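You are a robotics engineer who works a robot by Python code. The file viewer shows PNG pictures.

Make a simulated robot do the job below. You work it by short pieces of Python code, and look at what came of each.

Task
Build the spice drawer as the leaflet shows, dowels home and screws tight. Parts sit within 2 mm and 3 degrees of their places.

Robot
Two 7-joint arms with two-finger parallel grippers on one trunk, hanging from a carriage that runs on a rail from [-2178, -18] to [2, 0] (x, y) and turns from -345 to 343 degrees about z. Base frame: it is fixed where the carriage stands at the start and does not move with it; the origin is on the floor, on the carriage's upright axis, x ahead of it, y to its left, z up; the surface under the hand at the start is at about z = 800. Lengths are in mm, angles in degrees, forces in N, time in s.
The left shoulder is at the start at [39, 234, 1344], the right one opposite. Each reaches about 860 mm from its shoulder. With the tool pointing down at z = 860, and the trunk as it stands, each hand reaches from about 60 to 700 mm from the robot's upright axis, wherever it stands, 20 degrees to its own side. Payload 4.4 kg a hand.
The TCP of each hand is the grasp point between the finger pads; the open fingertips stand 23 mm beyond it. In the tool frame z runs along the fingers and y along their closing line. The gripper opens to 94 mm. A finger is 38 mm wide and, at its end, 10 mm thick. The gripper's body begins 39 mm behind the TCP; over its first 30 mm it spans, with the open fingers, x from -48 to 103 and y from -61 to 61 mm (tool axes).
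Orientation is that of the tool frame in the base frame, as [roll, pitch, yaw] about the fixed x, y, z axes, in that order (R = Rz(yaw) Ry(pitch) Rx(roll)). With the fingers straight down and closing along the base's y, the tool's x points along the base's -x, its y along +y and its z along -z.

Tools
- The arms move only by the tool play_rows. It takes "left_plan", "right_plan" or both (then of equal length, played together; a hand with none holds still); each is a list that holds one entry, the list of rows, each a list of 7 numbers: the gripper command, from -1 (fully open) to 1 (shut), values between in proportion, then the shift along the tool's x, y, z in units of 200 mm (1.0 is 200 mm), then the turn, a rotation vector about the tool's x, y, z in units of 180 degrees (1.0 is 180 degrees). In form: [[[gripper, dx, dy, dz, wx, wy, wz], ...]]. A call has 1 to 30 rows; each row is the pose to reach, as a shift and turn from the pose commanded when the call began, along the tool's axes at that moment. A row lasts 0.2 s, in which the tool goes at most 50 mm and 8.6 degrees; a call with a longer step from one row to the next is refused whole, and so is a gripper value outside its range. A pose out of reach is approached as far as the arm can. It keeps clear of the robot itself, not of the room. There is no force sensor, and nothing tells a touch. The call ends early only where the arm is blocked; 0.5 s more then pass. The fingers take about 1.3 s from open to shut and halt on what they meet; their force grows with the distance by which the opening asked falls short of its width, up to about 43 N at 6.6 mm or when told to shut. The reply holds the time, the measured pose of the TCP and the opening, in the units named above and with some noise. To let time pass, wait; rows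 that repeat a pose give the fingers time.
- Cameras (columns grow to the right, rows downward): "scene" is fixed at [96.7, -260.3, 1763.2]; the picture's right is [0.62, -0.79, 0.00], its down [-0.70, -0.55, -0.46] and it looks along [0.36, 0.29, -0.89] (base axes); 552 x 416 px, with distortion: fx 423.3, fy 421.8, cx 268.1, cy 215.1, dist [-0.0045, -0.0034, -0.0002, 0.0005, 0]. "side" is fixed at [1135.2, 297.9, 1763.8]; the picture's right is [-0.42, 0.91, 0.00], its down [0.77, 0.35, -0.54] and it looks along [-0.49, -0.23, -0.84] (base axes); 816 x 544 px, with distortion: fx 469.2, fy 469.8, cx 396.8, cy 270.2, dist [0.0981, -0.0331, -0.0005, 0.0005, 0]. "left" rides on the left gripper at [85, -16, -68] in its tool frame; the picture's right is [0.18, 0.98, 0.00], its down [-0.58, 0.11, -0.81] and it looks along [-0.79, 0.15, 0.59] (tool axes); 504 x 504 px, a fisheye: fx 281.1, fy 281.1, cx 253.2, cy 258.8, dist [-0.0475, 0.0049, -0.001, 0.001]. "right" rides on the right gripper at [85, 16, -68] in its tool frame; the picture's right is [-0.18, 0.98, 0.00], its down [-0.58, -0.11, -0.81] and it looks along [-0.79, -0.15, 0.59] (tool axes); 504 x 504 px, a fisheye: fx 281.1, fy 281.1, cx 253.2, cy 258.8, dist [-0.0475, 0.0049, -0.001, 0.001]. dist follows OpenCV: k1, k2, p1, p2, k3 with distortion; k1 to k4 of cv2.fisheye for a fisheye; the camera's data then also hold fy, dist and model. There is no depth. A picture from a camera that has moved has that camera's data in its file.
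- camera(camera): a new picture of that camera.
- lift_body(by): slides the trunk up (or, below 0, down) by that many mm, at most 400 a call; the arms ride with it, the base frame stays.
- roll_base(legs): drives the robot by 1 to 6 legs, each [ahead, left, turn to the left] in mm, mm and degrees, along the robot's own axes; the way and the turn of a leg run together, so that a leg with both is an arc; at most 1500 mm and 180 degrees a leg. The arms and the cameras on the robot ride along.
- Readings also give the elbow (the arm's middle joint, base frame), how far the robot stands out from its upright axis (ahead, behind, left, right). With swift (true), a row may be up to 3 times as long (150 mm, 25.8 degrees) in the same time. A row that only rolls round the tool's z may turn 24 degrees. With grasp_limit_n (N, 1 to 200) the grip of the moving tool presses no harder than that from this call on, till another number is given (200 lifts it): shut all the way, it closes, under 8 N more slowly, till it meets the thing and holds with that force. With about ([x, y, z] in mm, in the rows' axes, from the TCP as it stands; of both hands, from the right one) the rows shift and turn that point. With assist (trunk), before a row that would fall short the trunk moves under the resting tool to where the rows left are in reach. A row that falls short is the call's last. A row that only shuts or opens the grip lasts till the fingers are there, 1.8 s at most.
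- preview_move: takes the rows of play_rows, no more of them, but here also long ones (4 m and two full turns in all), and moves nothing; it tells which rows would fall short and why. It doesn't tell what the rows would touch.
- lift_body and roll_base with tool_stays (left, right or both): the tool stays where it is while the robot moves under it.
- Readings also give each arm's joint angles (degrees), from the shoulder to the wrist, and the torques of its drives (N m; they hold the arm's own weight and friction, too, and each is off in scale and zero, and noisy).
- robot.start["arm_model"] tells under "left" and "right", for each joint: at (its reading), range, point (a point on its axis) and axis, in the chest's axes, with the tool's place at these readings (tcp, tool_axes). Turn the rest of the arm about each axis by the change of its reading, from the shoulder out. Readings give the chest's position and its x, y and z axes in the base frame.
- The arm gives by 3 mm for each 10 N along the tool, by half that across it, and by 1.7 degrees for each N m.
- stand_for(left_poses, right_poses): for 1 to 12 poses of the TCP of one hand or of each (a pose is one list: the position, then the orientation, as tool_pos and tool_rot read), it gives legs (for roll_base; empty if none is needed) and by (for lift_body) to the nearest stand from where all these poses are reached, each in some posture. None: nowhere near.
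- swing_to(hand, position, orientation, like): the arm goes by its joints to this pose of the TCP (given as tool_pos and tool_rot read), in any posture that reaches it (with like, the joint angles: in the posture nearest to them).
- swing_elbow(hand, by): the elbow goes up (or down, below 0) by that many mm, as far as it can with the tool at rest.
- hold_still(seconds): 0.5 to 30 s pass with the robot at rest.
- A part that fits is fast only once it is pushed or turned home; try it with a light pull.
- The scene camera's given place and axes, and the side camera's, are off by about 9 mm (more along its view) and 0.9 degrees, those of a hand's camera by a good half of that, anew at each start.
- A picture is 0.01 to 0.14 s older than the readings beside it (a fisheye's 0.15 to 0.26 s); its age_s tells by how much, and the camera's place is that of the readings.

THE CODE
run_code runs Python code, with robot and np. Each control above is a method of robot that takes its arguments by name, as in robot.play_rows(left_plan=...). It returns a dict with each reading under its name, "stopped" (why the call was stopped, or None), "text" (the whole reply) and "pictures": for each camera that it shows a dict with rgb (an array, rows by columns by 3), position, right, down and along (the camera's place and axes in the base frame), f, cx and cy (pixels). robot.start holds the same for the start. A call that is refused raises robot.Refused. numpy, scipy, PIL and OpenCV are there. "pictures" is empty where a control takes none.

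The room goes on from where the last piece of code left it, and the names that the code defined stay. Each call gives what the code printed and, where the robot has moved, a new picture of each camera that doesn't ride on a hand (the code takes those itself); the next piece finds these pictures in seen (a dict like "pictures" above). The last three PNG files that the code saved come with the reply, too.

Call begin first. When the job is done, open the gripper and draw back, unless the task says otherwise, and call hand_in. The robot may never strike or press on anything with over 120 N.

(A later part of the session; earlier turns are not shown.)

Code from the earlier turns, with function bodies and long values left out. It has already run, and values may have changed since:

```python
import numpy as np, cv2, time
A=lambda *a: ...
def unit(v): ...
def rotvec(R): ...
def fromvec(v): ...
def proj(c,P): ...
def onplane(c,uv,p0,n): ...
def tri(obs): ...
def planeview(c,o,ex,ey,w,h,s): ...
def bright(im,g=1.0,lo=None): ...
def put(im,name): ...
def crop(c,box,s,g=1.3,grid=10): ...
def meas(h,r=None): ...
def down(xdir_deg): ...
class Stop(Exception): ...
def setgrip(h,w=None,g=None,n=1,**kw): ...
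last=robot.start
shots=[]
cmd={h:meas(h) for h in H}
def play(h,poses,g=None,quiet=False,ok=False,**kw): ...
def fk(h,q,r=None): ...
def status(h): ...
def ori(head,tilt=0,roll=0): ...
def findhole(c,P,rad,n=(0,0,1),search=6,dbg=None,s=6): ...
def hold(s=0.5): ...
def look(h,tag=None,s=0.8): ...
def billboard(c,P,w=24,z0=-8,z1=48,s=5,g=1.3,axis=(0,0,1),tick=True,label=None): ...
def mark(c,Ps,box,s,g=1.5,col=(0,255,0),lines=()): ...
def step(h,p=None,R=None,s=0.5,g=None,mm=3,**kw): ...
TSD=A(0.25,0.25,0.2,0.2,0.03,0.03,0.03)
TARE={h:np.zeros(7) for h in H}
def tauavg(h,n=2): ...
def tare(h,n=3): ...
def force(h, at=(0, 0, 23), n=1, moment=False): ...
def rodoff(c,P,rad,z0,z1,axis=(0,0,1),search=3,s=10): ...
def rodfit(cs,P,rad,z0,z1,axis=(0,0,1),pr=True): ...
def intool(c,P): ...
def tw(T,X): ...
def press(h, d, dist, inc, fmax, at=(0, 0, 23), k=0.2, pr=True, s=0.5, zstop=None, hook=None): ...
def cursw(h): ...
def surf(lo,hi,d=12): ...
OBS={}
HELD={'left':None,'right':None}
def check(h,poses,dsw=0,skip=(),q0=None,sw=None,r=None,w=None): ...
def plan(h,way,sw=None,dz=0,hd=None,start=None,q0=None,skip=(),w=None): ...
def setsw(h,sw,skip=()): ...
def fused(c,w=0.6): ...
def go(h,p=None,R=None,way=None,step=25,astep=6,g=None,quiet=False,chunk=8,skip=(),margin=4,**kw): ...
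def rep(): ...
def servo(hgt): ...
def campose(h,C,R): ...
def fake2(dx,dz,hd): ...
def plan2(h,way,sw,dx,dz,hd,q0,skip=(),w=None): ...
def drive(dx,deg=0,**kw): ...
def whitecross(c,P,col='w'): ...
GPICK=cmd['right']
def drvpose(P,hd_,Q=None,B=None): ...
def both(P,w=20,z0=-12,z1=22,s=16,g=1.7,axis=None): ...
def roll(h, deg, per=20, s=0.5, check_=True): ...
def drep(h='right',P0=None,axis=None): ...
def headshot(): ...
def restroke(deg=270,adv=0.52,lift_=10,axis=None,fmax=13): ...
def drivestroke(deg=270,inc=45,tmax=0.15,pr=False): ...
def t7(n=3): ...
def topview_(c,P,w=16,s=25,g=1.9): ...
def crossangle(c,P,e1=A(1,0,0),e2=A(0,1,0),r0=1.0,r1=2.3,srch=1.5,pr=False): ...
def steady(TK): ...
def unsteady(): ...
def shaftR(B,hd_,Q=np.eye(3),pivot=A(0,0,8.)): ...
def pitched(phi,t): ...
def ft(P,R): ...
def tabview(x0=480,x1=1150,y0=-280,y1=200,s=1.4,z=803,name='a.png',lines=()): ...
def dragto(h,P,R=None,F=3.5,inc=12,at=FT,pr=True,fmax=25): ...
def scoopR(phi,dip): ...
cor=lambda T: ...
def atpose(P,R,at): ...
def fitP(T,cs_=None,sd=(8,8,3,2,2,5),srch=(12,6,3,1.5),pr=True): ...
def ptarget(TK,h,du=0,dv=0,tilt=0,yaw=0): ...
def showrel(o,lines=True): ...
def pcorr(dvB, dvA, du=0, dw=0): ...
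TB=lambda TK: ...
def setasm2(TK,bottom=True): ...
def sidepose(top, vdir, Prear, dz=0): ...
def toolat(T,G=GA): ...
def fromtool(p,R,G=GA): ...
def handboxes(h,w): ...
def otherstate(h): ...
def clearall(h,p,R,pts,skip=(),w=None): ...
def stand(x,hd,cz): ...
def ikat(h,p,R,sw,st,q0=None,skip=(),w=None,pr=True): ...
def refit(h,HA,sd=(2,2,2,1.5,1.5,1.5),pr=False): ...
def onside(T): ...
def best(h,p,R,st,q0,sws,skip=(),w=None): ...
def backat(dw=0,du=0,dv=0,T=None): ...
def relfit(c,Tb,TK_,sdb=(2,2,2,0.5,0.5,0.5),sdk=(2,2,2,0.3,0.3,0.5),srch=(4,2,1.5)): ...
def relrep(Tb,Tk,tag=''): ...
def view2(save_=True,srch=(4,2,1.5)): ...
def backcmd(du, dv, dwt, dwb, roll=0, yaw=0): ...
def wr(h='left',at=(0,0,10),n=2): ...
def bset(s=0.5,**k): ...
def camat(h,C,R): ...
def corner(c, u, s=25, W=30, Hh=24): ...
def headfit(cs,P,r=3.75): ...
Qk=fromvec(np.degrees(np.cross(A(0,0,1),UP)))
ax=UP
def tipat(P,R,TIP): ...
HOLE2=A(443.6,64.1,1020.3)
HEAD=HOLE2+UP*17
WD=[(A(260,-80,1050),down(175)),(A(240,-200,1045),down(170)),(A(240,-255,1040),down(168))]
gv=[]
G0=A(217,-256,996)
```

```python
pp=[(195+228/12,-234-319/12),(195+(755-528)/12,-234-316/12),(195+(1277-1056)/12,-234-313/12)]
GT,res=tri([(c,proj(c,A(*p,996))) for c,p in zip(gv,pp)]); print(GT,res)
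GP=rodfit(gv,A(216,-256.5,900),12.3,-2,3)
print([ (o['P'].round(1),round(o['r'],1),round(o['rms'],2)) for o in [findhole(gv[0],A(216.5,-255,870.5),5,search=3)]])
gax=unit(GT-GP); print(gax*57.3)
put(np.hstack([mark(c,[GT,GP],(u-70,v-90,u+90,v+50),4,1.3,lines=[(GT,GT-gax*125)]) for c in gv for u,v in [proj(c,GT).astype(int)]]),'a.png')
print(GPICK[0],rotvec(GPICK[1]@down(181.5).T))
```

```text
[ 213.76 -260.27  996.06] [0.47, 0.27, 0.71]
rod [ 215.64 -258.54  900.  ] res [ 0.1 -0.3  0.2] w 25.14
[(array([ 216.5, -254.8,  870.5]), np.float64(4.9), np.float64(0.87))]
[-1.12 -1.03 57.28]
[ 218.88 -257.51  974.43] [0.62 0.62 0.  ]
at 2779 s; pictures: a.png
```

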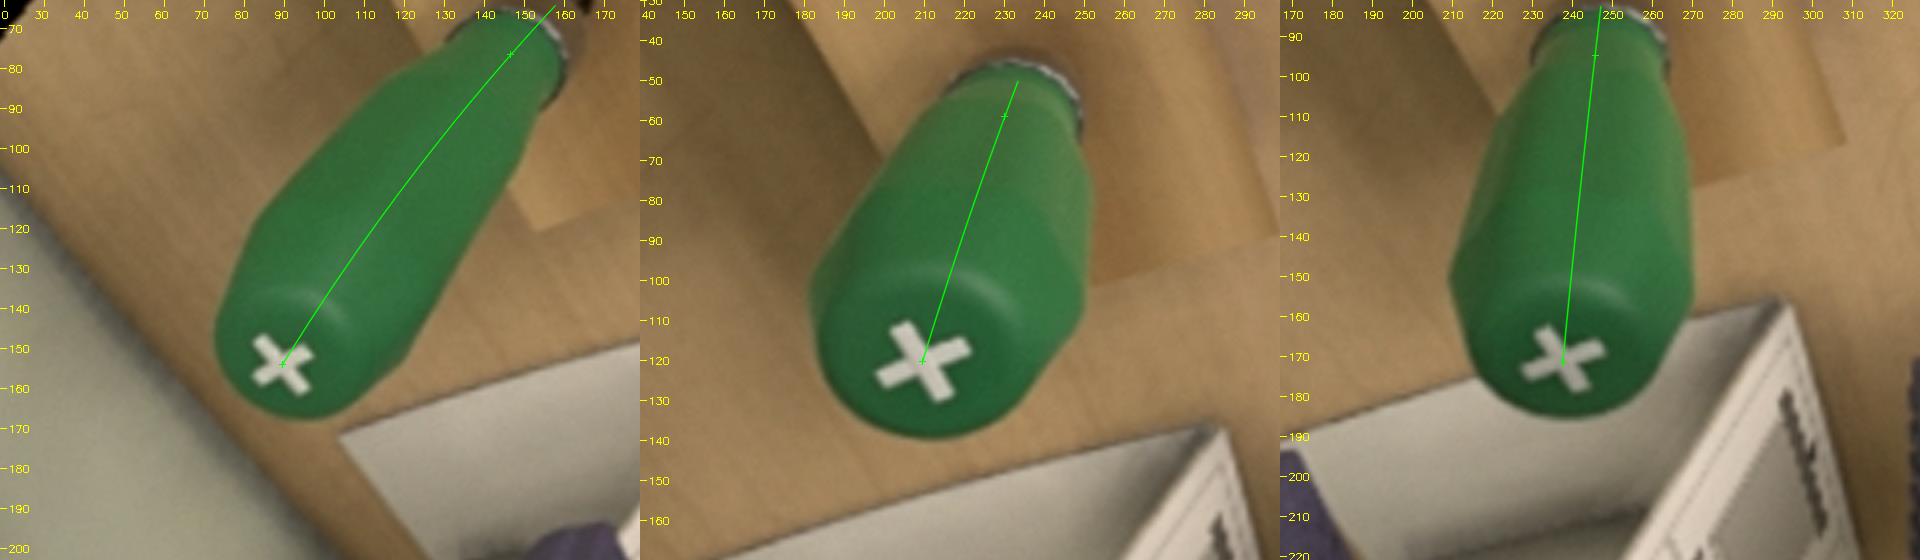

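```python
Qg=fromvec(np.degrees(np.cross(A(0,0,1),gax))); Rg=Qg@down(182)
setsw('right',18)
go('right',GT+gax*42,Rg,step=10,astep=4); setgrip('right',50,quiet=True)
c=fused(look('right')); print(intool(c,onplane(c,whitecross(c,GT),GT,gax)))
Pg=GT-gax*30
go('right',Pg,Rg,step=12,skip=('green',),margin=-30) if False else None
og=OBS.pop('green')
go('right',Pg,Rg,step=12)
c=fused(look('right'))
for z in (0,15,30): print(rodoff(c,Pg-gax*z,14.3,-3,3,axis=gax,search=3)[:3])
tare('right')
log=press('right',-gax,14,1.5,2.5,at=(0,0,-39),k=0)
print((GT-meas('right')[0])@gax)
c=fused(look('right'))
put(mark(c,[GT,Pg,GP],(130,60,380,340),3,lines=[(GT,GT-gax*125)]),'a.png')
```

```text
sw 29 -> 22
R [ 212.3 -261.5 1038.2] err [-0.6 -0.5  0.2] rerr [ 0.1 -0.2  0.3] open 60.5 q [ -18   25  -17  131   18 -103   19] sw 29 elb [ -91 -374 1152]
[-11.35   0.56  42.17]
R [ 213.5 -258.8  967.6] err [-0.8  0.9  1.5] rerr [-0.1 -0.2 -0.3] open 50.2 q [-19  23 -20 119  15 -90  18] sw 29 elb [-103 -363 1150]
(np.float64(2.878374287540172), np.float64(28.5606433012642), array([-0.16, -0.99, -0.02]))
(np.float64(0.6855116246403758), np.float64(28.43475393851162), array([-0.16, -0.99, -0.02]))
(np.float64(-0.4698389058217556), np.float64(29.31858582915455), array([-0.16, -0.99, -0.02]))
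 1.5 cmd [ 214.4 -259.7  964.6] at [ 213.2 -259.4  965.2] F [ 0.  -0.1 -0.4] 
 3.0 cmd [ 214.4 -259.7  963.1] at [ 213.4 -260.   962.5] F [ 0.3  0.1 -0.8] 
 4.5 cmd [ 214.4 -259.6  961.6] at [ 214.4 -259.2  961.7] F [-0.   0.  -0.3] 
 6.0 cmd [ 214.5 -259.6  960.1] at [ 215.  -258.2  961.7] F [ 0.4 -0.  -1.4] 
 7.5 cmd [ 214.5 -259.6  958.6] at [ 214.4 -258.7  958.6] F [ 0.3 -0.1 -1.1] 
 9.0 cmd [ 214.5 -259.6  957.1] at [ 213.5 -258.4  957.4] F [-0.1 -0.2 -0.1] 
10.5 cmd [ 214.6 -259.5  955.6] at [ 213.4 -257.7  956.7] F [0.4 0.6 1.8] 
12.0 cmd [ 214.6 -259.5  954.1] at [ 213.6 -257.8  956.6] F [-0.2  1.2  7.1] 
39.48834595584695
at 2797 s; pictures: scene, side, a.png
```

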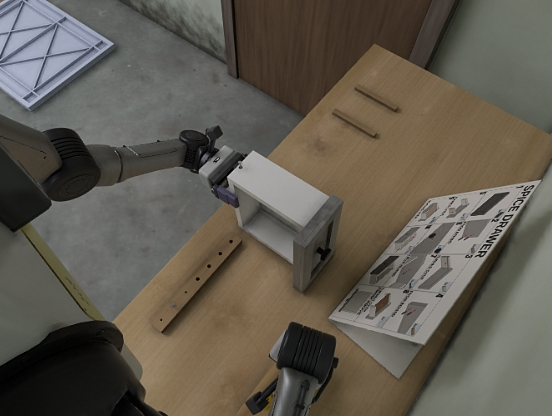

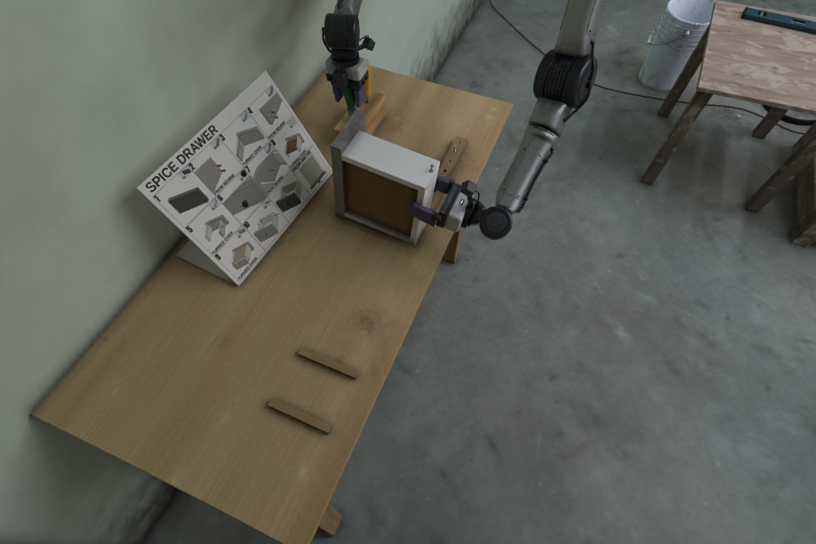

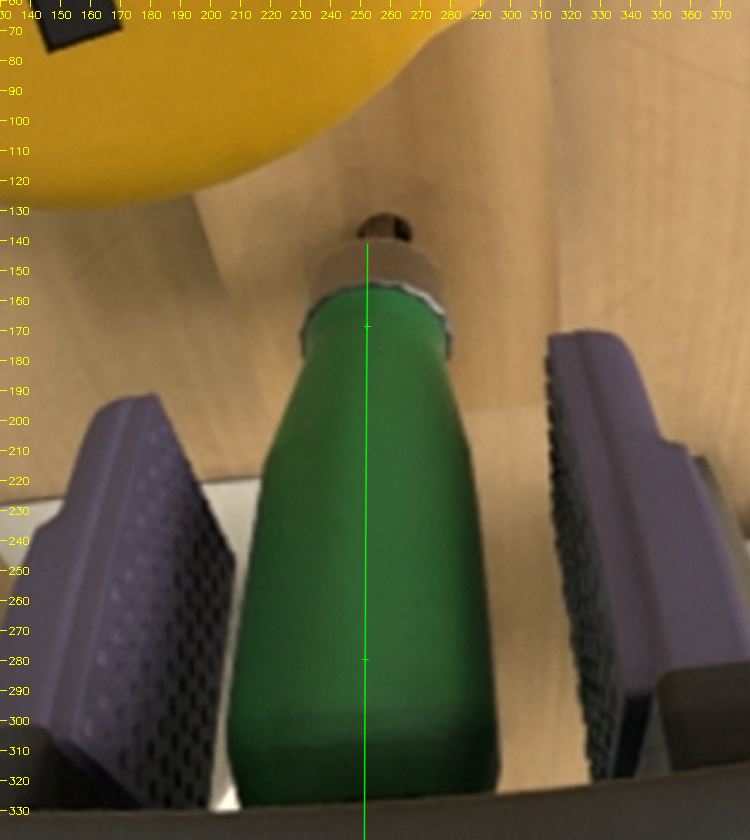

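```python
print(force('right',at=(0,0,-39),moment=True,n=3).round(2))
step('right',cmd['right'][0]+gax*1.6); print(force('right',at=(0,0,-39),moment=True,n=3).round(2))
o=clearall('right',*meas('right'),fk('right',last['right_joint angles'])[2]); print(sorted(o.items(),key=lambda t:t[1])[:3])
```

```text
[-0.32  0.83  7.41  0.03  0.02  0.02]
[-0.42  0.25  2.79  0.01 -0.03  0.01]
[('body-yellow', np.float64(4.27094708812092)), ('fing-yellow', np.float64(46.707685278562295)), ('arm-wall', np.float64(60.905022390249655))]
at 2800 s; pictures: scene, side
```

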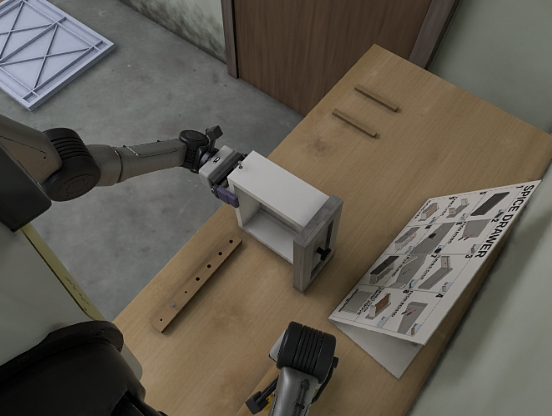

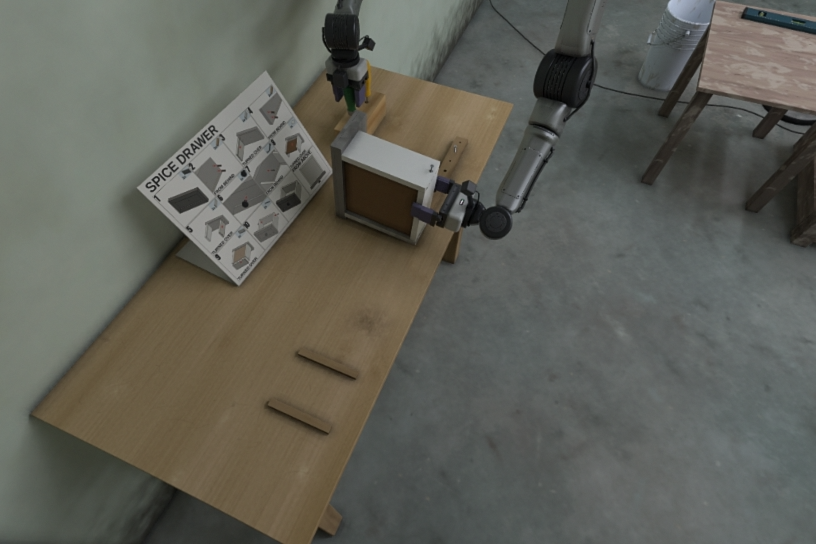

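```python
setgrip('right',g=1,grasp_limit_n=200); hold(0.5); print(force('right',at=(0,0,100),moment=True).round(2))
GPICK2=cmd['right']; cg0=fused(look('right'))
for d in (5,20,45,80):
    step('right',GPICK2[0]+gax*d,Rg,mm=6); print(d,force('right',at=(0,0,100)).round(1),last['right_joint angles'],last['right_elbow'])
cg1=fused(look('right'))
BIT=A(0,0,153.0)
put(np.hstack([mark(c,[tw(c['T'],BIT)],(210,70,310,200),6,1.4) for c in (cg0,cg1)]),'a.png')
```

```text
R [ 214.  -257.1  956.8] err [-0.6  2.4  1.1] rerr [ 0.2 -0.  -0.2] open 27.1 q [-19  23 -20 117  15 -89  17] sw 29 elb [-100 -361 1143]
[-0.16  0.26  2.89  0.03  0.04 -0.03]
5 [ 0.5  1.9 -2.2] [-18.8, 23.2, -19.7, 117.4, 14.9, -89.6, 17.3] [-101.0, -360.4, 1144.9]
20 [ 1.2  1.2 -0.6] [-19.0, 23.6, -19.3, 120.3, 15.1, -91.9, 17.9] [-102.0, -366.8, 1148.2]
45 [ 1.   1.6 -1.7] [-18.9, 24.3, -18.4, 124.5, 16.3, -96.0, 18.5] [-101.4, -367.2, 1149.4]
80 [-0.1  0.  -0.7] [-18.0, 24.8, -17.6, 130.1, 17.6, -102.4, 19.8] [-96.1, -373.7, 1150.6]
at 2809 s; pictures: scene, side, a.png
```

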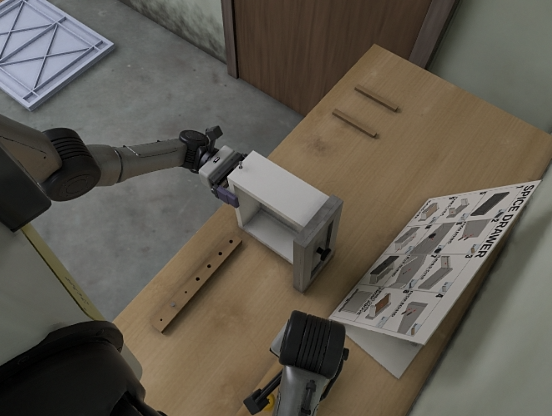

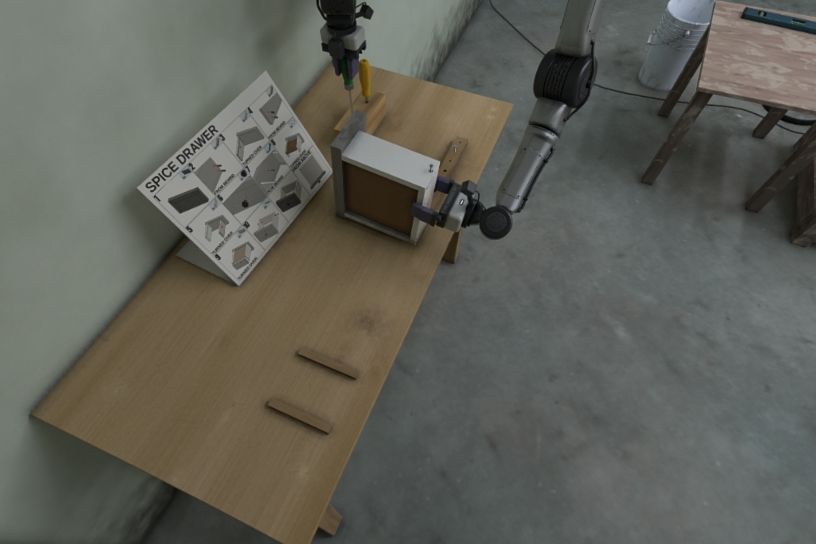

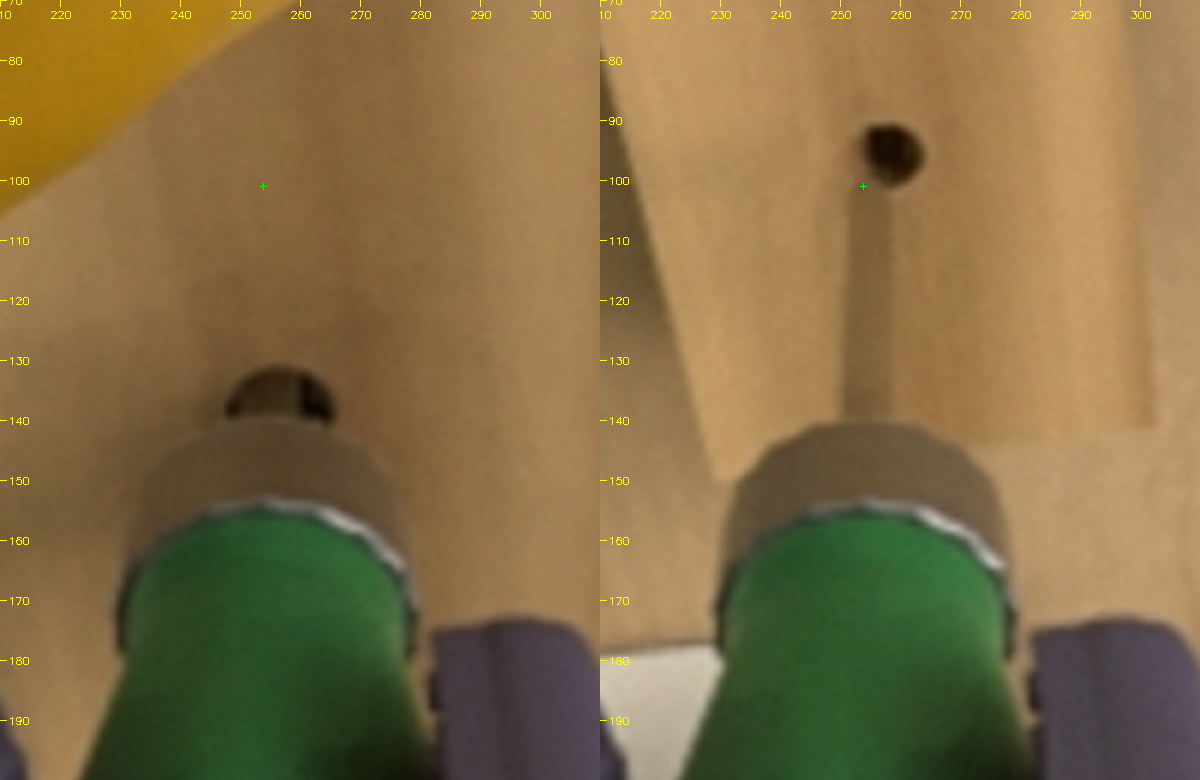

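```python
HELD['right']=np.vstack([surf((-15,-15,23),(15,15,68),10),surf((-3,-3,68),(3,3,154),8)])
setsw('right',15)
go('right',A(245,-190,1040),ori(182,-3),step=15); print(cursw('right'))
go('right',A(290,-60,1050),ori(182,-5),step=18); print(cursw('right'))
go('right',A(335,30,1085),ori(182,-5),step=18); print(cursw('right'))
setsw('right',62)
go('right',A(350,50,1150),Qk@down(182),step=18); print(cursw('right'))
setsw('right',75)
for sw in (70,85,100):
    plan('right',[(A(370,70,1215),Qk@down(182)),drvpose(HEAD+ax*15,182)],sw=sw)
```

```text
sw 29 -> 19
R [ 244.7 -189.4 1039.7] err [-0.3  0.6 -0.3] rerr [-0.1 -0.  -0.2] open 27.0 q [ -14    9  -22  127    2 -107   14] sw 5 elb [ -65 -274 1118]
4.7659021134912605
R [ 291.   -58.5 1049.7] err [ 1.   1.5 -0.3] rerr [ 0.1  0.1 -0.2] open 27.0 q [  -7   -4  -35  116  -10 -108   21] sw -9 elb [  -3 -189 1114]
-9.494194377302435
R [ 334.3   29.4 1084.2] err [-0.7 -0.6 -0.8] rerr [-0.   0.1 -0.2] open 27.0 q [ 52   7 -93 105  46 -92  87] sw 64 elb [ 293 -296 1253]
64.35204922604431
sw 64 -> 62
R [ 350.3   51.  1150.3] err [0.3 1.  0.3] rerr [-0.1 -0.   0.1] open 27.0 q [  57    1  -88  102   58 -103   87] sw 64 elb [ 322 -258 1286]
64.16693467368115
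sw 64 -> 75
[('held-wscrew', 15), ('held-sideA', 33), ('held-back', 48)] res 0 lim [102  18  56  42  96  12  82] q [ 68  -5 -84  84  66 -99  77]
[('held-wscrew', 15), ('held-sideA', 33), ('held-back', 48)] res 0 lim [92 18 46 42 87 24 78] q [ 77  -5 -95  84  77 -89  80]
[('held-wscrew', 15), ('held-sideA', 33), ('held-back', 48)] res 0 lim [82 16 36 42 77 36 75] q [  86   -7 -106   84   87  -79   82]
at 2820 s; pictures: scene, side
```

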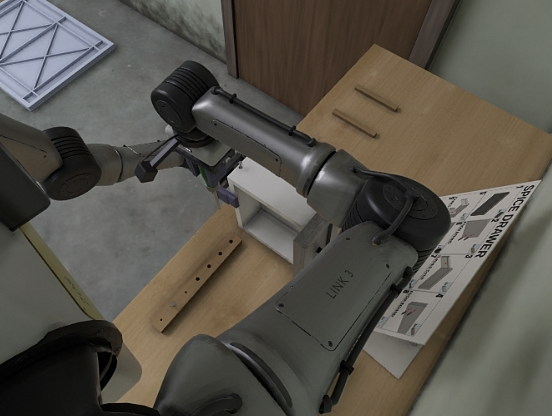

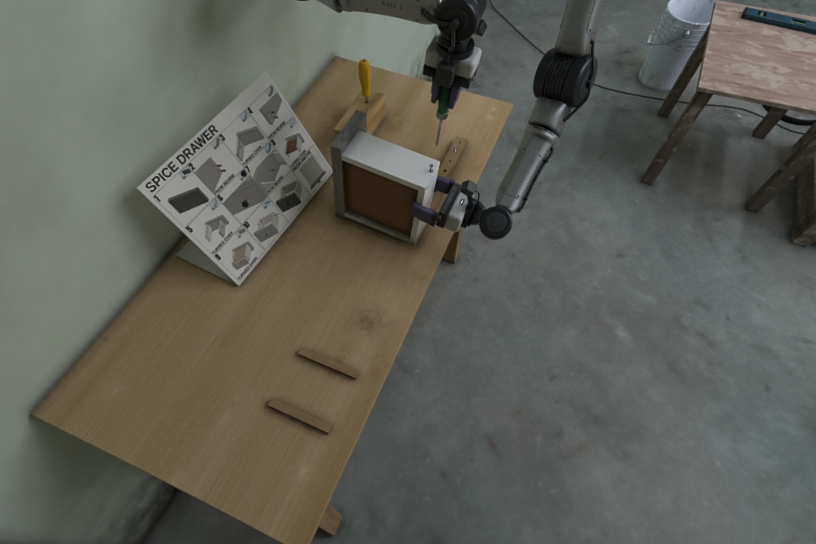

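```python
SKIPD=('wscrew','sideA','back')
go('right',A(370,70,1215),Qk@down(182),step=18,quiet=True)
go('right',*drvpose(HEAD+ax*15,181),step=12)
go('right',*drvpose(HEAD+ax*4,181),step=5,skip=SKIPD)
ims=[]; tv=[]
for d in (0,90,90):
    if d: roll('right',d)
    im,exs,cL,cR=both(HEAD,w=16,z0=-8,z1=12,s=22,g=1.5); ims.append(im); tv.append((cL,cR)); status('right'); print(exs)
put(np.vstack([np.hstack([i[:,:352] for i in ims]),np.hstack([i[:,352:] for i in ims])]),'a.png')
```

```text
R [ 443.3   78.6 1203.3] err [-0.2 -0.2 -1.4] rerr [ 0.1 -0.2  0.1] open 27.0 q [ 71  -5 -88  84  70 -96  79] sw 76 elb [ 361 -221 1365]
R [ 442.7   78.8 1193.1] err [-0.9  0.8 -0.6] rerr [ 0.1 -0.2  0.1] open 27.0 q [ 70  -5 -89  84  69 -95  79] sw 76 elb [ 356 -225 1363]
R [ 442.8   79.1 1193.2] err [-0.8  1.1 -0.5] rerr [ 0.1 -0.2  0.1] open 27.0 q [ 70  -5 -89  84  69 -95  79] sw 76 elb [ 356 -225 1363]
[array([-0.96,  0.28, -0.02]), array([-0.17, -0.98,  0.08])]
R [ 445.1   78.2 1194.2] err [1.5 0.2 0.5] rerr [0.1 0.3 0.1] open 27.0 q [  63   -6  -80   83   60 -103  165] sw 63 elb [ 338 -218 1321]
[array([-0.96,  0.28, -0.02]), array([-0.98,  0.18, -0.01])]
CLEAR ([('held-bpanel', 45), ('held-hand2', 54), ('hand-hand2', 128)], 0, array([107,  17,  67,  60, 104,  12, -65]), array([  63,   -6,  -80,   84,   60, -103,  237]))
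R [ 445.1   78.2 1194.2] err [1.5 0.2 0.5] rerr [0.1 0.3 0.1] open 27.0 q [  63   -6  -80   83   60 -103  165] sw 63 elb [ 338 -218 1321]
Traceback (most recent call last):
  File "code287", line 8, in <module>
    if d: roll('right',d)
          ~~~~^^^^^^^^^^^
  File "code164", line 9, in roll
    if o[0][0][1]<3 or o[2][6]<2: print('CLEAR',o); status(h); raise Stop('roll clearance')
                                                               ^^^^^^^^^^^^^^^^^^^^^^^^^^^^
Stop: roll clearance
at 2828 s; pictures: scene, side
```

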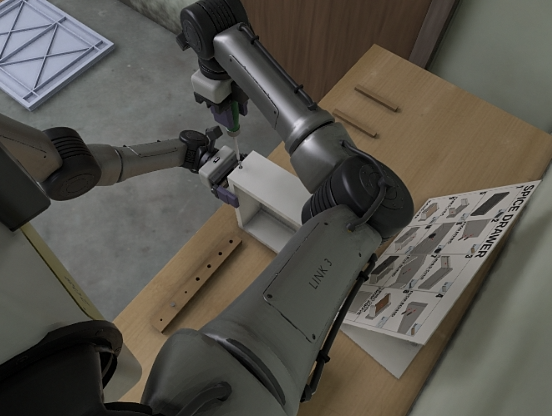

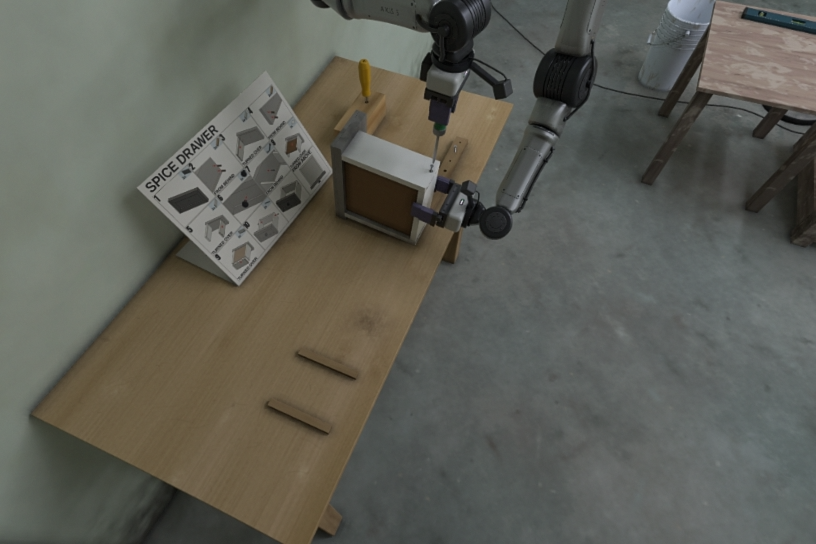

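```python
for d in (-180,-90):
    roll('right',d)
    im,exs,cL,cR=both(HEAD,w=16,z0=-8,z1=12,s=22,g=1.5); ims.append(im); tv.append((cL,cR)); status('right'); print(exs)
put(np.vstack([np.hstack([i[:,:352] for i in ims]),np.hstack([i[:,352:] for i in ims])]),'a.png')
```

```text
R [ 442.9   78.5 1194.4] err [-0.7  0.5  0.7] rerr [ 0.1  0.  -0.1] open 27.0 q [ 76  -5 -96  83  77 -88  -9] sw 85 elb [ 368 -224 1399]
[array([-0.96,  0.28, -0.02]), array([ 0.98, -0.17,  0.01])]
R [ 442.7   78.6 1194.1] err [-0.9  0.6  0.4] rerr [ 0.1 -0.1 -0.2] open 27.0 q [  80   -6 -101   84   81  -84  -98] sw 92 elb [ 372 -220 1418]
[array([-0.96,  0.28, -0.02]), array([ 0.18,  0.98, -0.08])]
at 2836 s; pictures: scene, side, a.png
```

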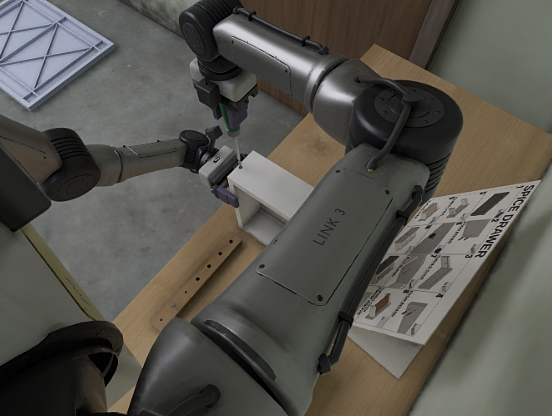

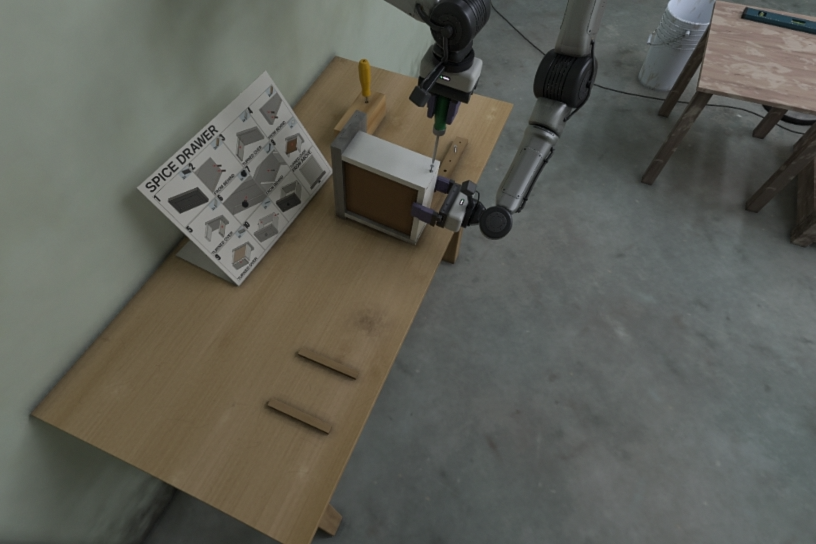

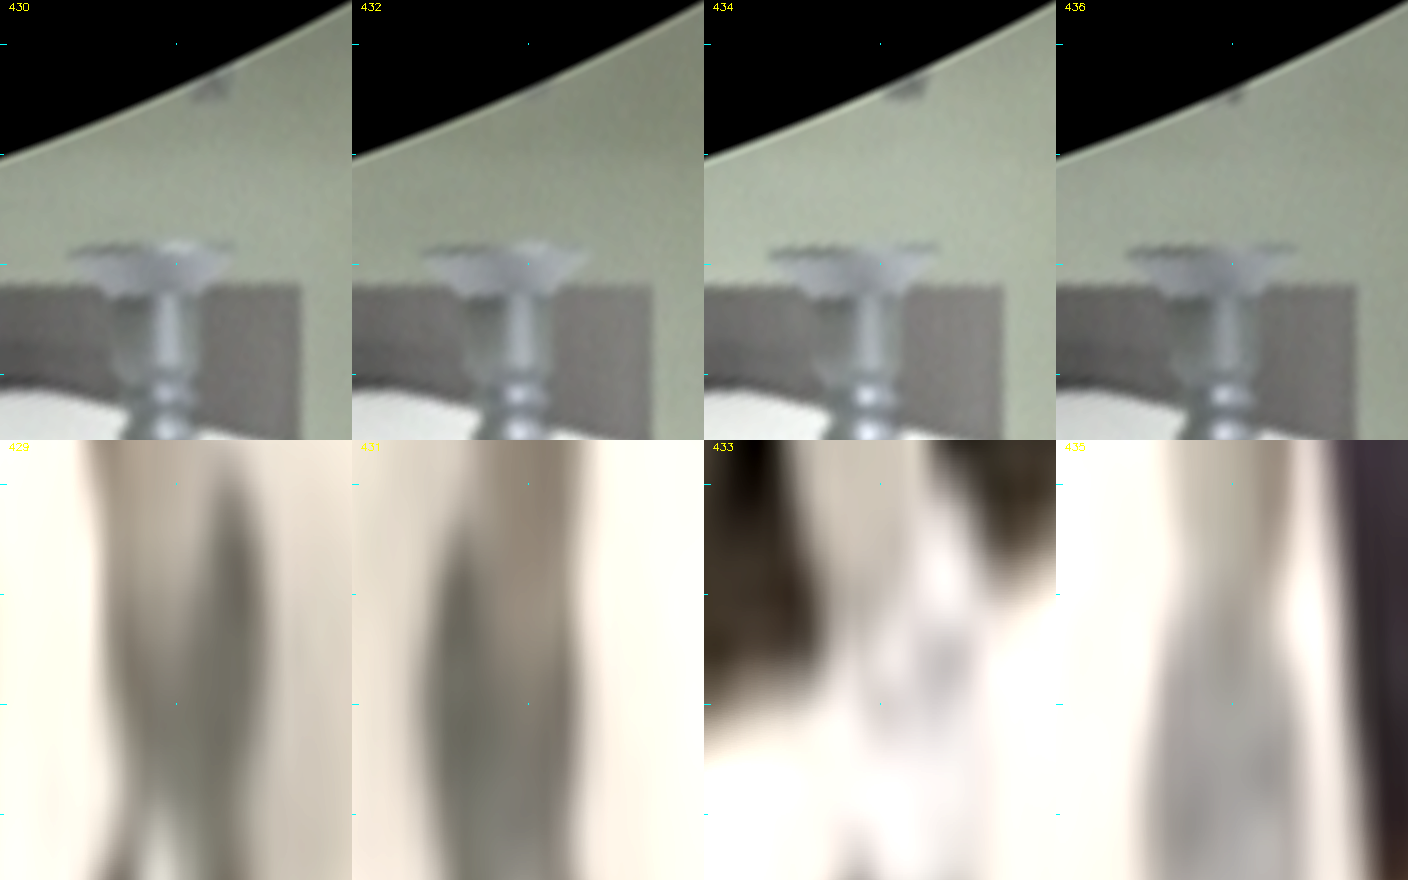

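```python
BIT=A(0.73,0.6,151.0)
HC=A(445.2,64.35,1037.25)-ax*17     # screw axis at the side's face, in the right arm's commanded frame
DS=dict(z=21.0+2,hd=361.0)
def dpose(z,hd): return drvpose(HC+ax*z,hd)
def dgo(z=None,hd=None,s=0.5,mm=3,per=8.4):
    z=DS['z'] if z is None else z; hd=DS['hd'] if hd is None else hd
    n=max(1,int(np.ceil(abs(hd-DS['hd'])/per)),int(np.ceil(abs(z-DS['z'])/mm)))
    ps=[dpose(DS['z']+(z-DS['z'])*(i+1)/n,DS['hd']+(hd-DS['hd'])*(i+1)/n) for i in range(n)]
    for k in range(0,n,11):
        ch=ps[k:k+11]
        if abs(hd-DS['hd'])>20:
            sg=np.sign(hd-DS['hd'])
            o=min([check('right',ch,d,SKIPD) for d in (0,sg*len(ch)*2.0)],key=lambda o:o[0][0][1])
            if o[0][0][1]<3 or o[2][6]<0: print('CLEAR',o); status('right'); raise Stop('roll clearance')
        play('right',ch,None,quiet=True); DS['z']+= (z-DS['z'])*len(ch)/(n-k); DS['hd']+=(hd-DS['hd'])*len(ch)/(n-k)
    if s: hold(s)
def dread(n=1,pr=True,tag=''):
    d=tauavg('right',n)-TARE['right']; f=force('right',at=BIT,moment=True); f0=force('right',at=BIT); pm,Rm=meas('right')
    # side force with the turning moment left free
    P,Q,pts,axs=fk('right',last['right_joint angles']); X=P+Q@BIT
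    J=np.vstack([np.cross(axs,X-pts).T/1000,(axs@ax)[None]]); w=np.linalg.lstsq(J.T/TSD[:,None],-d/TSD,rcond=None)[0]
    fa=w[:3]@ax; fl=w[:3]-ax*fa; zt=(tw((pm,Rm),BIT)-HC)@ax; lag=rotvec(Rm.T@cmd['right'][1])[2]
    if pr: print(tag,'hd %3.0f z %5.1f tip %5.1f F %4.1f side'%(DS['hd'],DS['z'],zt,fa),fl[:2].round(1),'T %.2f lag %.1f q7 %d sw %d'%(w[3],lag,last['right_joint angles'][6],cursw('right')))
    return fa,fl,w[3],zt
def lshot(z0=-4,z1=24,s=14,w=14):
    c=fused(look('left',s=0)); return billboard(c,HOLE2,w=w,z0=z0,z1=z1,s=s,g=1.5,axis=ax)[0]
dgo(z=19); tare('right'); ims=[lshot()]
for z in (17.5,16,14.5,13,11.5):
    dgo(z=z); fa,fl,T,zt=dread(2); ims.append(lshot())
    if fa>7: break
put(np.hstack(ims),'a.png')
```

```text
hd 361 z  17.5 tip  17.6 F -0.2 side [0.1 0. ] T 0.01 lag -0.2 q7 -98 sw 91
 hd 361 z  16.0 tip  16.3 F  0.3 side [-0.1 -0. ] T -0.01 lag -0.2 q7 -98 sw 91
 hd 361 z  14.5 tip  15.9 F  3.0 side [ 0. -0.] T 0.05 lag -0.2 q7 -98 sw 91
 hd 361 z  13.0 tip  15.2 F  8.0 side [-0.3 -0.3] T 0.02 lag -0.2 q7 -98 sw 91
at 2845 s; pictures: scene, side, a.png
```

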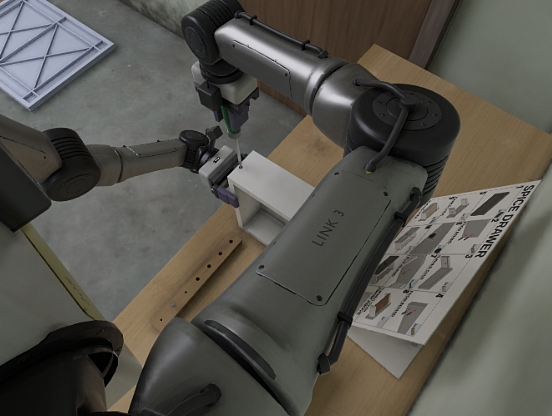

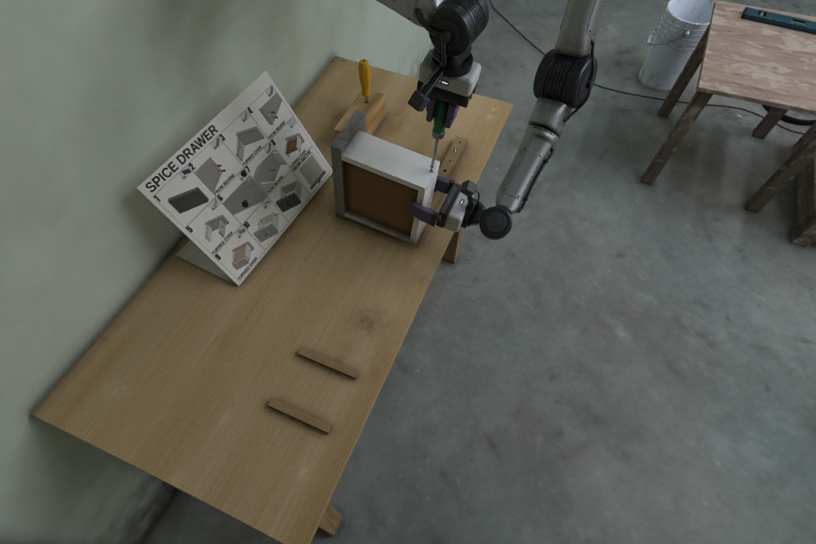

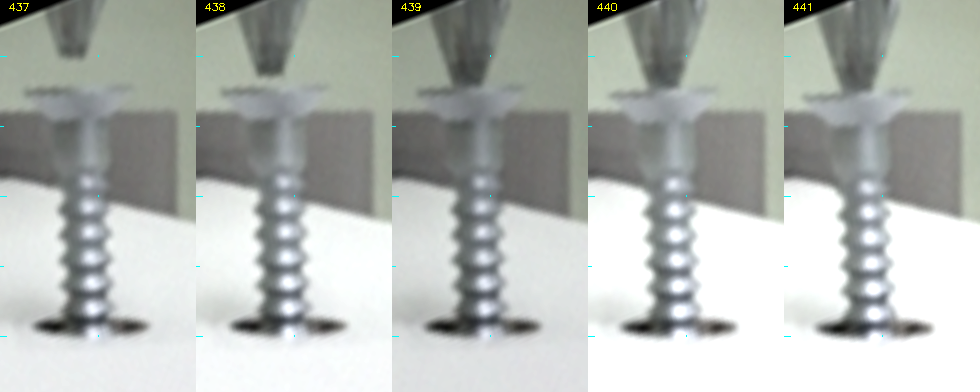

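```python
ims=[]
for i in range(7):
    dgo(hd=DS['hd']-12); fa,fl,T,zt=dread(2); ims.append(lshot())
put(np.hstack(ims),'a.png')
cR=fused(look('right')); u,v=proj(cR,HEAD).astype(int); put(crop(cR,(u-20,v-20,u+20,v+20),14,1.3),'b.png')
```

```text
hd 349 z  13.0 tip  15.1 F  8.2 side [0.1 0.3] T 0.01 lag 0.4 q7 -86 sw 90
 hd 337 z  13.0 tip  16.0 F  8.3 side [-0.6  0.3] T -0.03 lag 0.0 q7 -74 sw 90
 hd 325 z  13.0 tip  15.3 F  5.8 side [ 0.2 -0.1] T -0.04 lag -0.1 q7 -62 sw 89
 hd 313 z  13.0 tip  14.0 F  0.6 side [0.1 0. ] T -0.01 lag -0.1 q7 -50 sw 88
 hd 301 z  13.0 tip  13.9 F  3.6 side [ 0.1 -0.2] T -0.01 lag 0.0 q7 -39 sw 86
 hd 289 z  13.0 tip  13.9 F  3.7 side [-0.4  0.6] T 0.03 lag -0.1 q7 -27 sw 86
 hd 277 z  13.0 tip  13.9 F  3.5 side [-0.1  1.1] T 0.09 lag 0.1 q7 -15 sw 85
at 2858 s; pictures: scene, side, a.png, b.png
```

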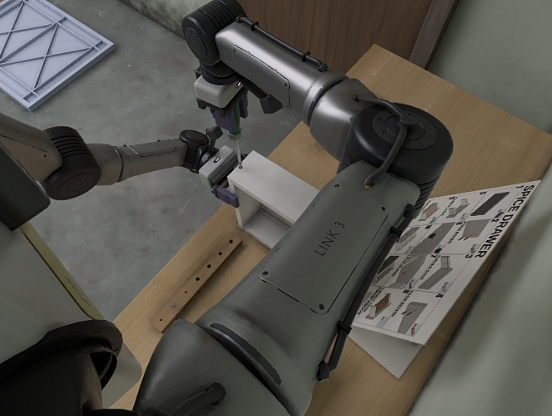

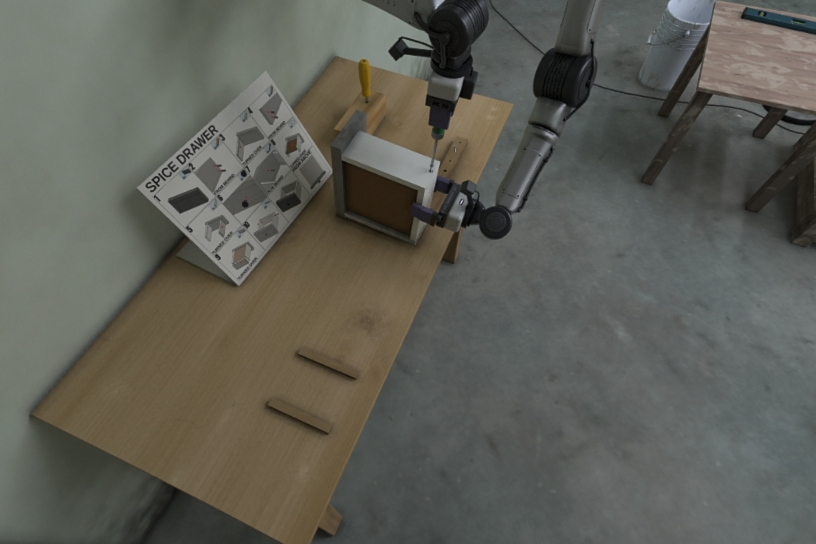

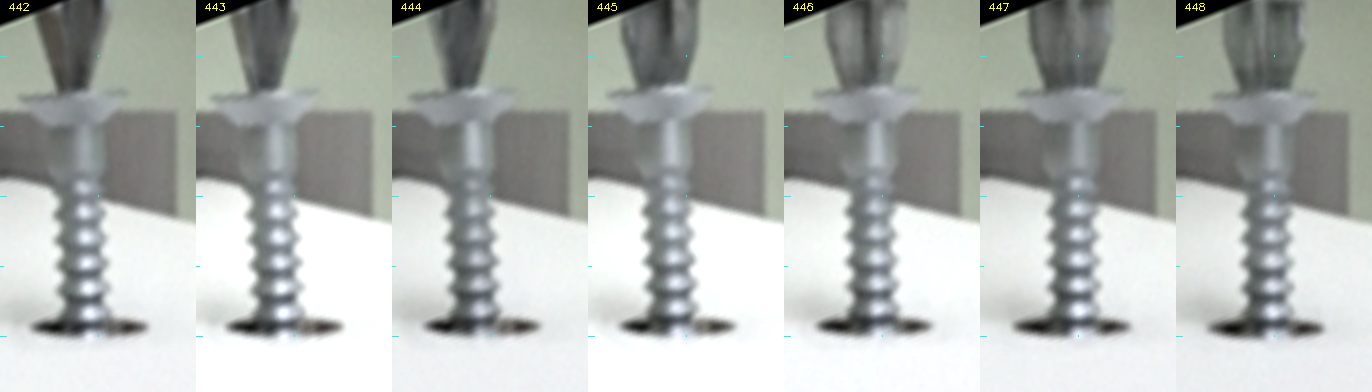

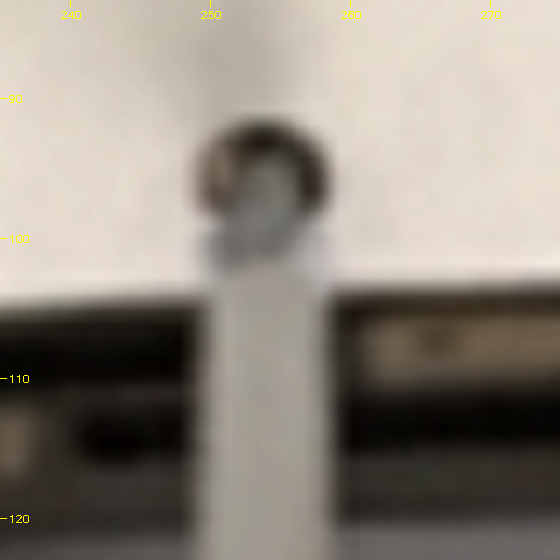

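```python
PITCH=1.8
HC=HC+A(0.2,0.3,0)
ims=[]
dgo(z=11); dread(); dgo(z=9.3); dread(2); ims.append(lshot()); tare('left')
for i in range(4):
    dgo(hd=DS['hd']-44,z=DS['z']-PITCH*44/360); fa,fl,T,zt=dread(2); ims.append(lshot()); print('   left',wr(n=1).round(2))
put(np.hstack(ims),'a.png')
```

```text
hd 277 z  11.0 tip  13.5 F  7.8 side [-0.4  0.9] T 0.08 lag 0.2 q7 -15 sw 85
 hd 277 z   9.3 tip  13.5 F 10.4 side [-0.5  0.6] T 0.07 lag 0.3 q7 -15 sw 85
 hd 233 z   9.1 tip  12.7 F 10.2 side [-0.3  0.4] T 0.07 lag -0.0 q7 27 sw 81
   left [ 1.84 -1.46  0.51  0.25  0.29  0.01]
 hd 189 z   8.9 tip  12.5 F  9.8 side [-0.3  0.3] T 0.08 lag 0.2 q7 70 sw 75
   left [ 1.35 -1.11  0.52  0.19  0.22  0.03]
 hd 145 z   8.6 tip  13.5 F  9.8 side [-0.8  0.2] T 0.08 lag 0.3 q7 112 sw 70
   left [-1.26  0.96  0.39 -0.3  -0.34  0.06]
 hd 101 z   8.4 tip  13.4 F 10.4 side [-0.6 -0.3] T 0.09 lag 0.3 q7 154 sw 62
   left [-0.43  0.38  1.34 -0.18 -0.17  0.  ]
at 2872 s; pictures: scene, side, a.png
```

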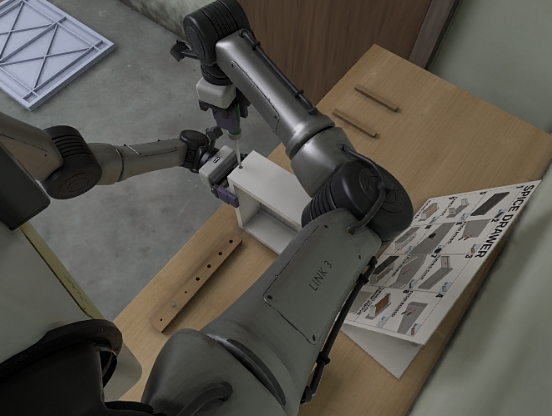

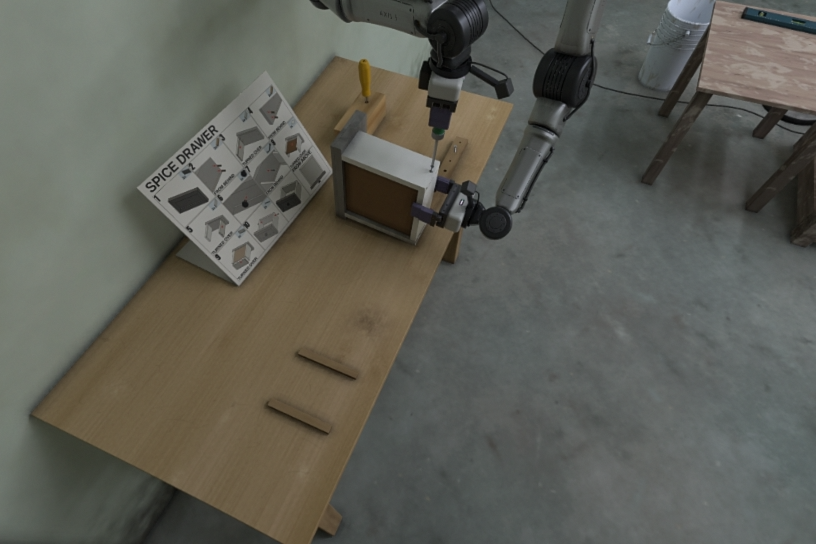

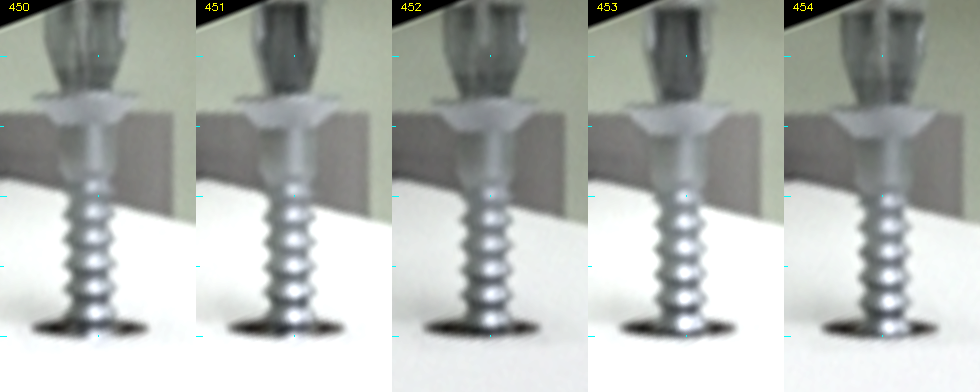

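```python
KZ=2.5; LAST=dict(F=10.4,T=0.09)
def reseat(back=270):
    z0=DS['z']; dgo(z=z0+LAST['F']/KZ+5.0,s=0,mm=4)
    dgo(hd=DS['hd']+back,s=0.5)
    dgo(z=z0+LAST['F']/KZ-1,s=0.5,mm=2.5)
    dgo(z=z0,mm=2.5); return dread(1,tag='seat')
def stroke(deg=270,inc=90,tmax=0.55,fmin=11,kf=38,fcap=34,pr=False):
    global HC
    done=0
    while done<deg-1e-6:
        d=min(inc,deg-done); Ft=min(fcap,max(fmin,8+kf*LAST['T']))
        dz=np.clip((Ft-LAST['F'])/KZ*0.7,-1,3)
        if dz>0.6: dgo(z=DS['z']-dz,s=0); dz=0
        dgo(hd=DS['hd']-d,z=DS['z']-PITCH*d/360-dz); done+=d
        fa,fl,T,zt=dread(2,pr=pr or done>=deg-1e-6); LAST.update(F=fa,T=abs(T))
        L=np.linalg.norm(fl)
        if L>0.8: HC=HC+fl/L*min(0.5,(L-0.6)*0.35)
        if abs(T)>tmax:
            dread(1,tag='limit'); return False
    return True
ims=[]
for i in range(3):
    reseat(); ok=stroke(); ims.append(lshot())
    if not ok: break
print(HC,wr().round(2)); put(np.hstack(ims),'a.png')
```

```text
seat hd 371 z   8.4 tip  12.9 F 10.5 side [-1.4 -0.2] T 0.11 lag 0.3 q7 -108 sw 91
 hd 101 z   6.2 tip  12.1 F 11.8 side [-0.5 -0.5] T 0.13 lag 0.4 q7 153 sw 61
seat hd 371 z   6.2 tip  11.7 F 13.5 side [-1.1 -0.4] T 0.09 lag 0.1 q7 -108 sw 90
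 hd 101 z   4.2 tip   9.8 F 12.2 side [-0.7 -0.4] T 0.15 lag 0.2 q7 153 sw 60
seat hd 371 z   4.2 tip  10.5 F 12.2 side [-1.1 -0.7] T 0.10 lag 0.3 q7 -108 sw 90
 hd 101 z   2.3 tip   8.9 F 13.6 side [-0.3 -0.3] T 0.17 lag 0.4 q7 152 sw 58
[ 444.56   63.26 1020.31] [ 0.94  0.05  0.98  0.05 -0.01  0.03]
at 2941 s; pictures: scene, side, a.png
```

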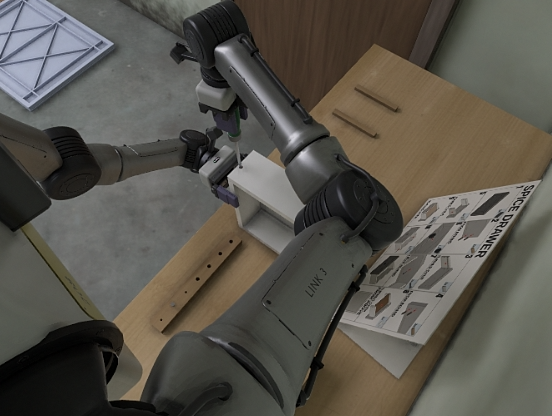

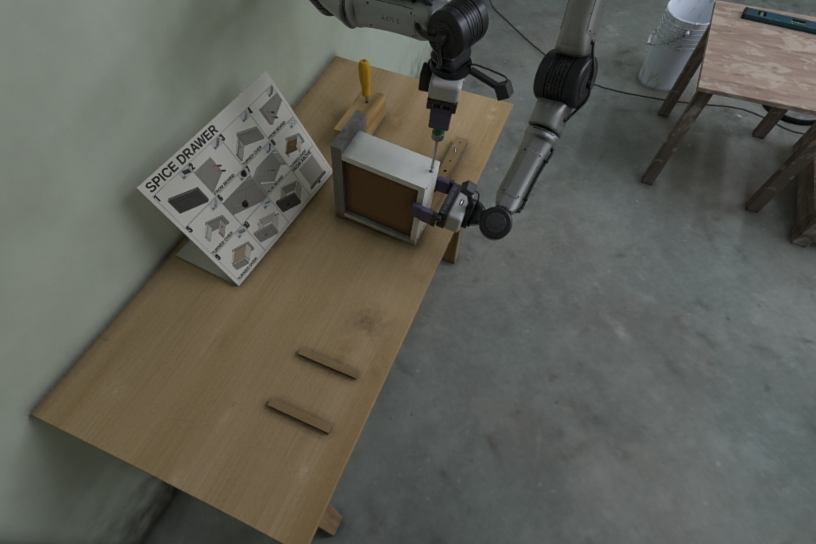

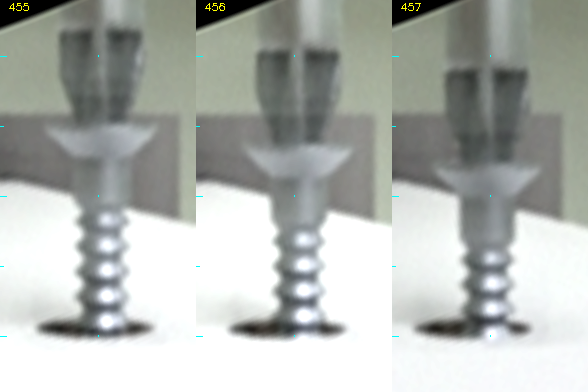

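```python
cl2=fused(look('left')); cr2=fused(look('right',s=0))
old=[c for c in shots if c['id']==420][0]
put(np.vstack([crop(old,(130,0,440,170),5,1.2),crop(cl2,(130,0,440,170),5,1.2)]),'a.png')
u,v=proj(cr2,HOLE2).astype(int); put(crop(cr2,(u-70,v-40,u+70,v+40),10,1.0),'b.png')
print(wr(n=3).round(2)); status('left')
```

```text
WARN cmd off [0.4 1.6 6.5]
[ 0.09  0.94  1.05 -0.11 -0.17  0.04]
L [452.5  67.4 942.1] err [ 1.5  0.3 -2.3] rerr [ 0.  -0.2 -0.5] open 84.5 q [ 15   9 -10  42 112 -86  56] sw 19 elb [ 201  258 1135]
at 2943 s; pictures: scene, side, a.png, b.png
```

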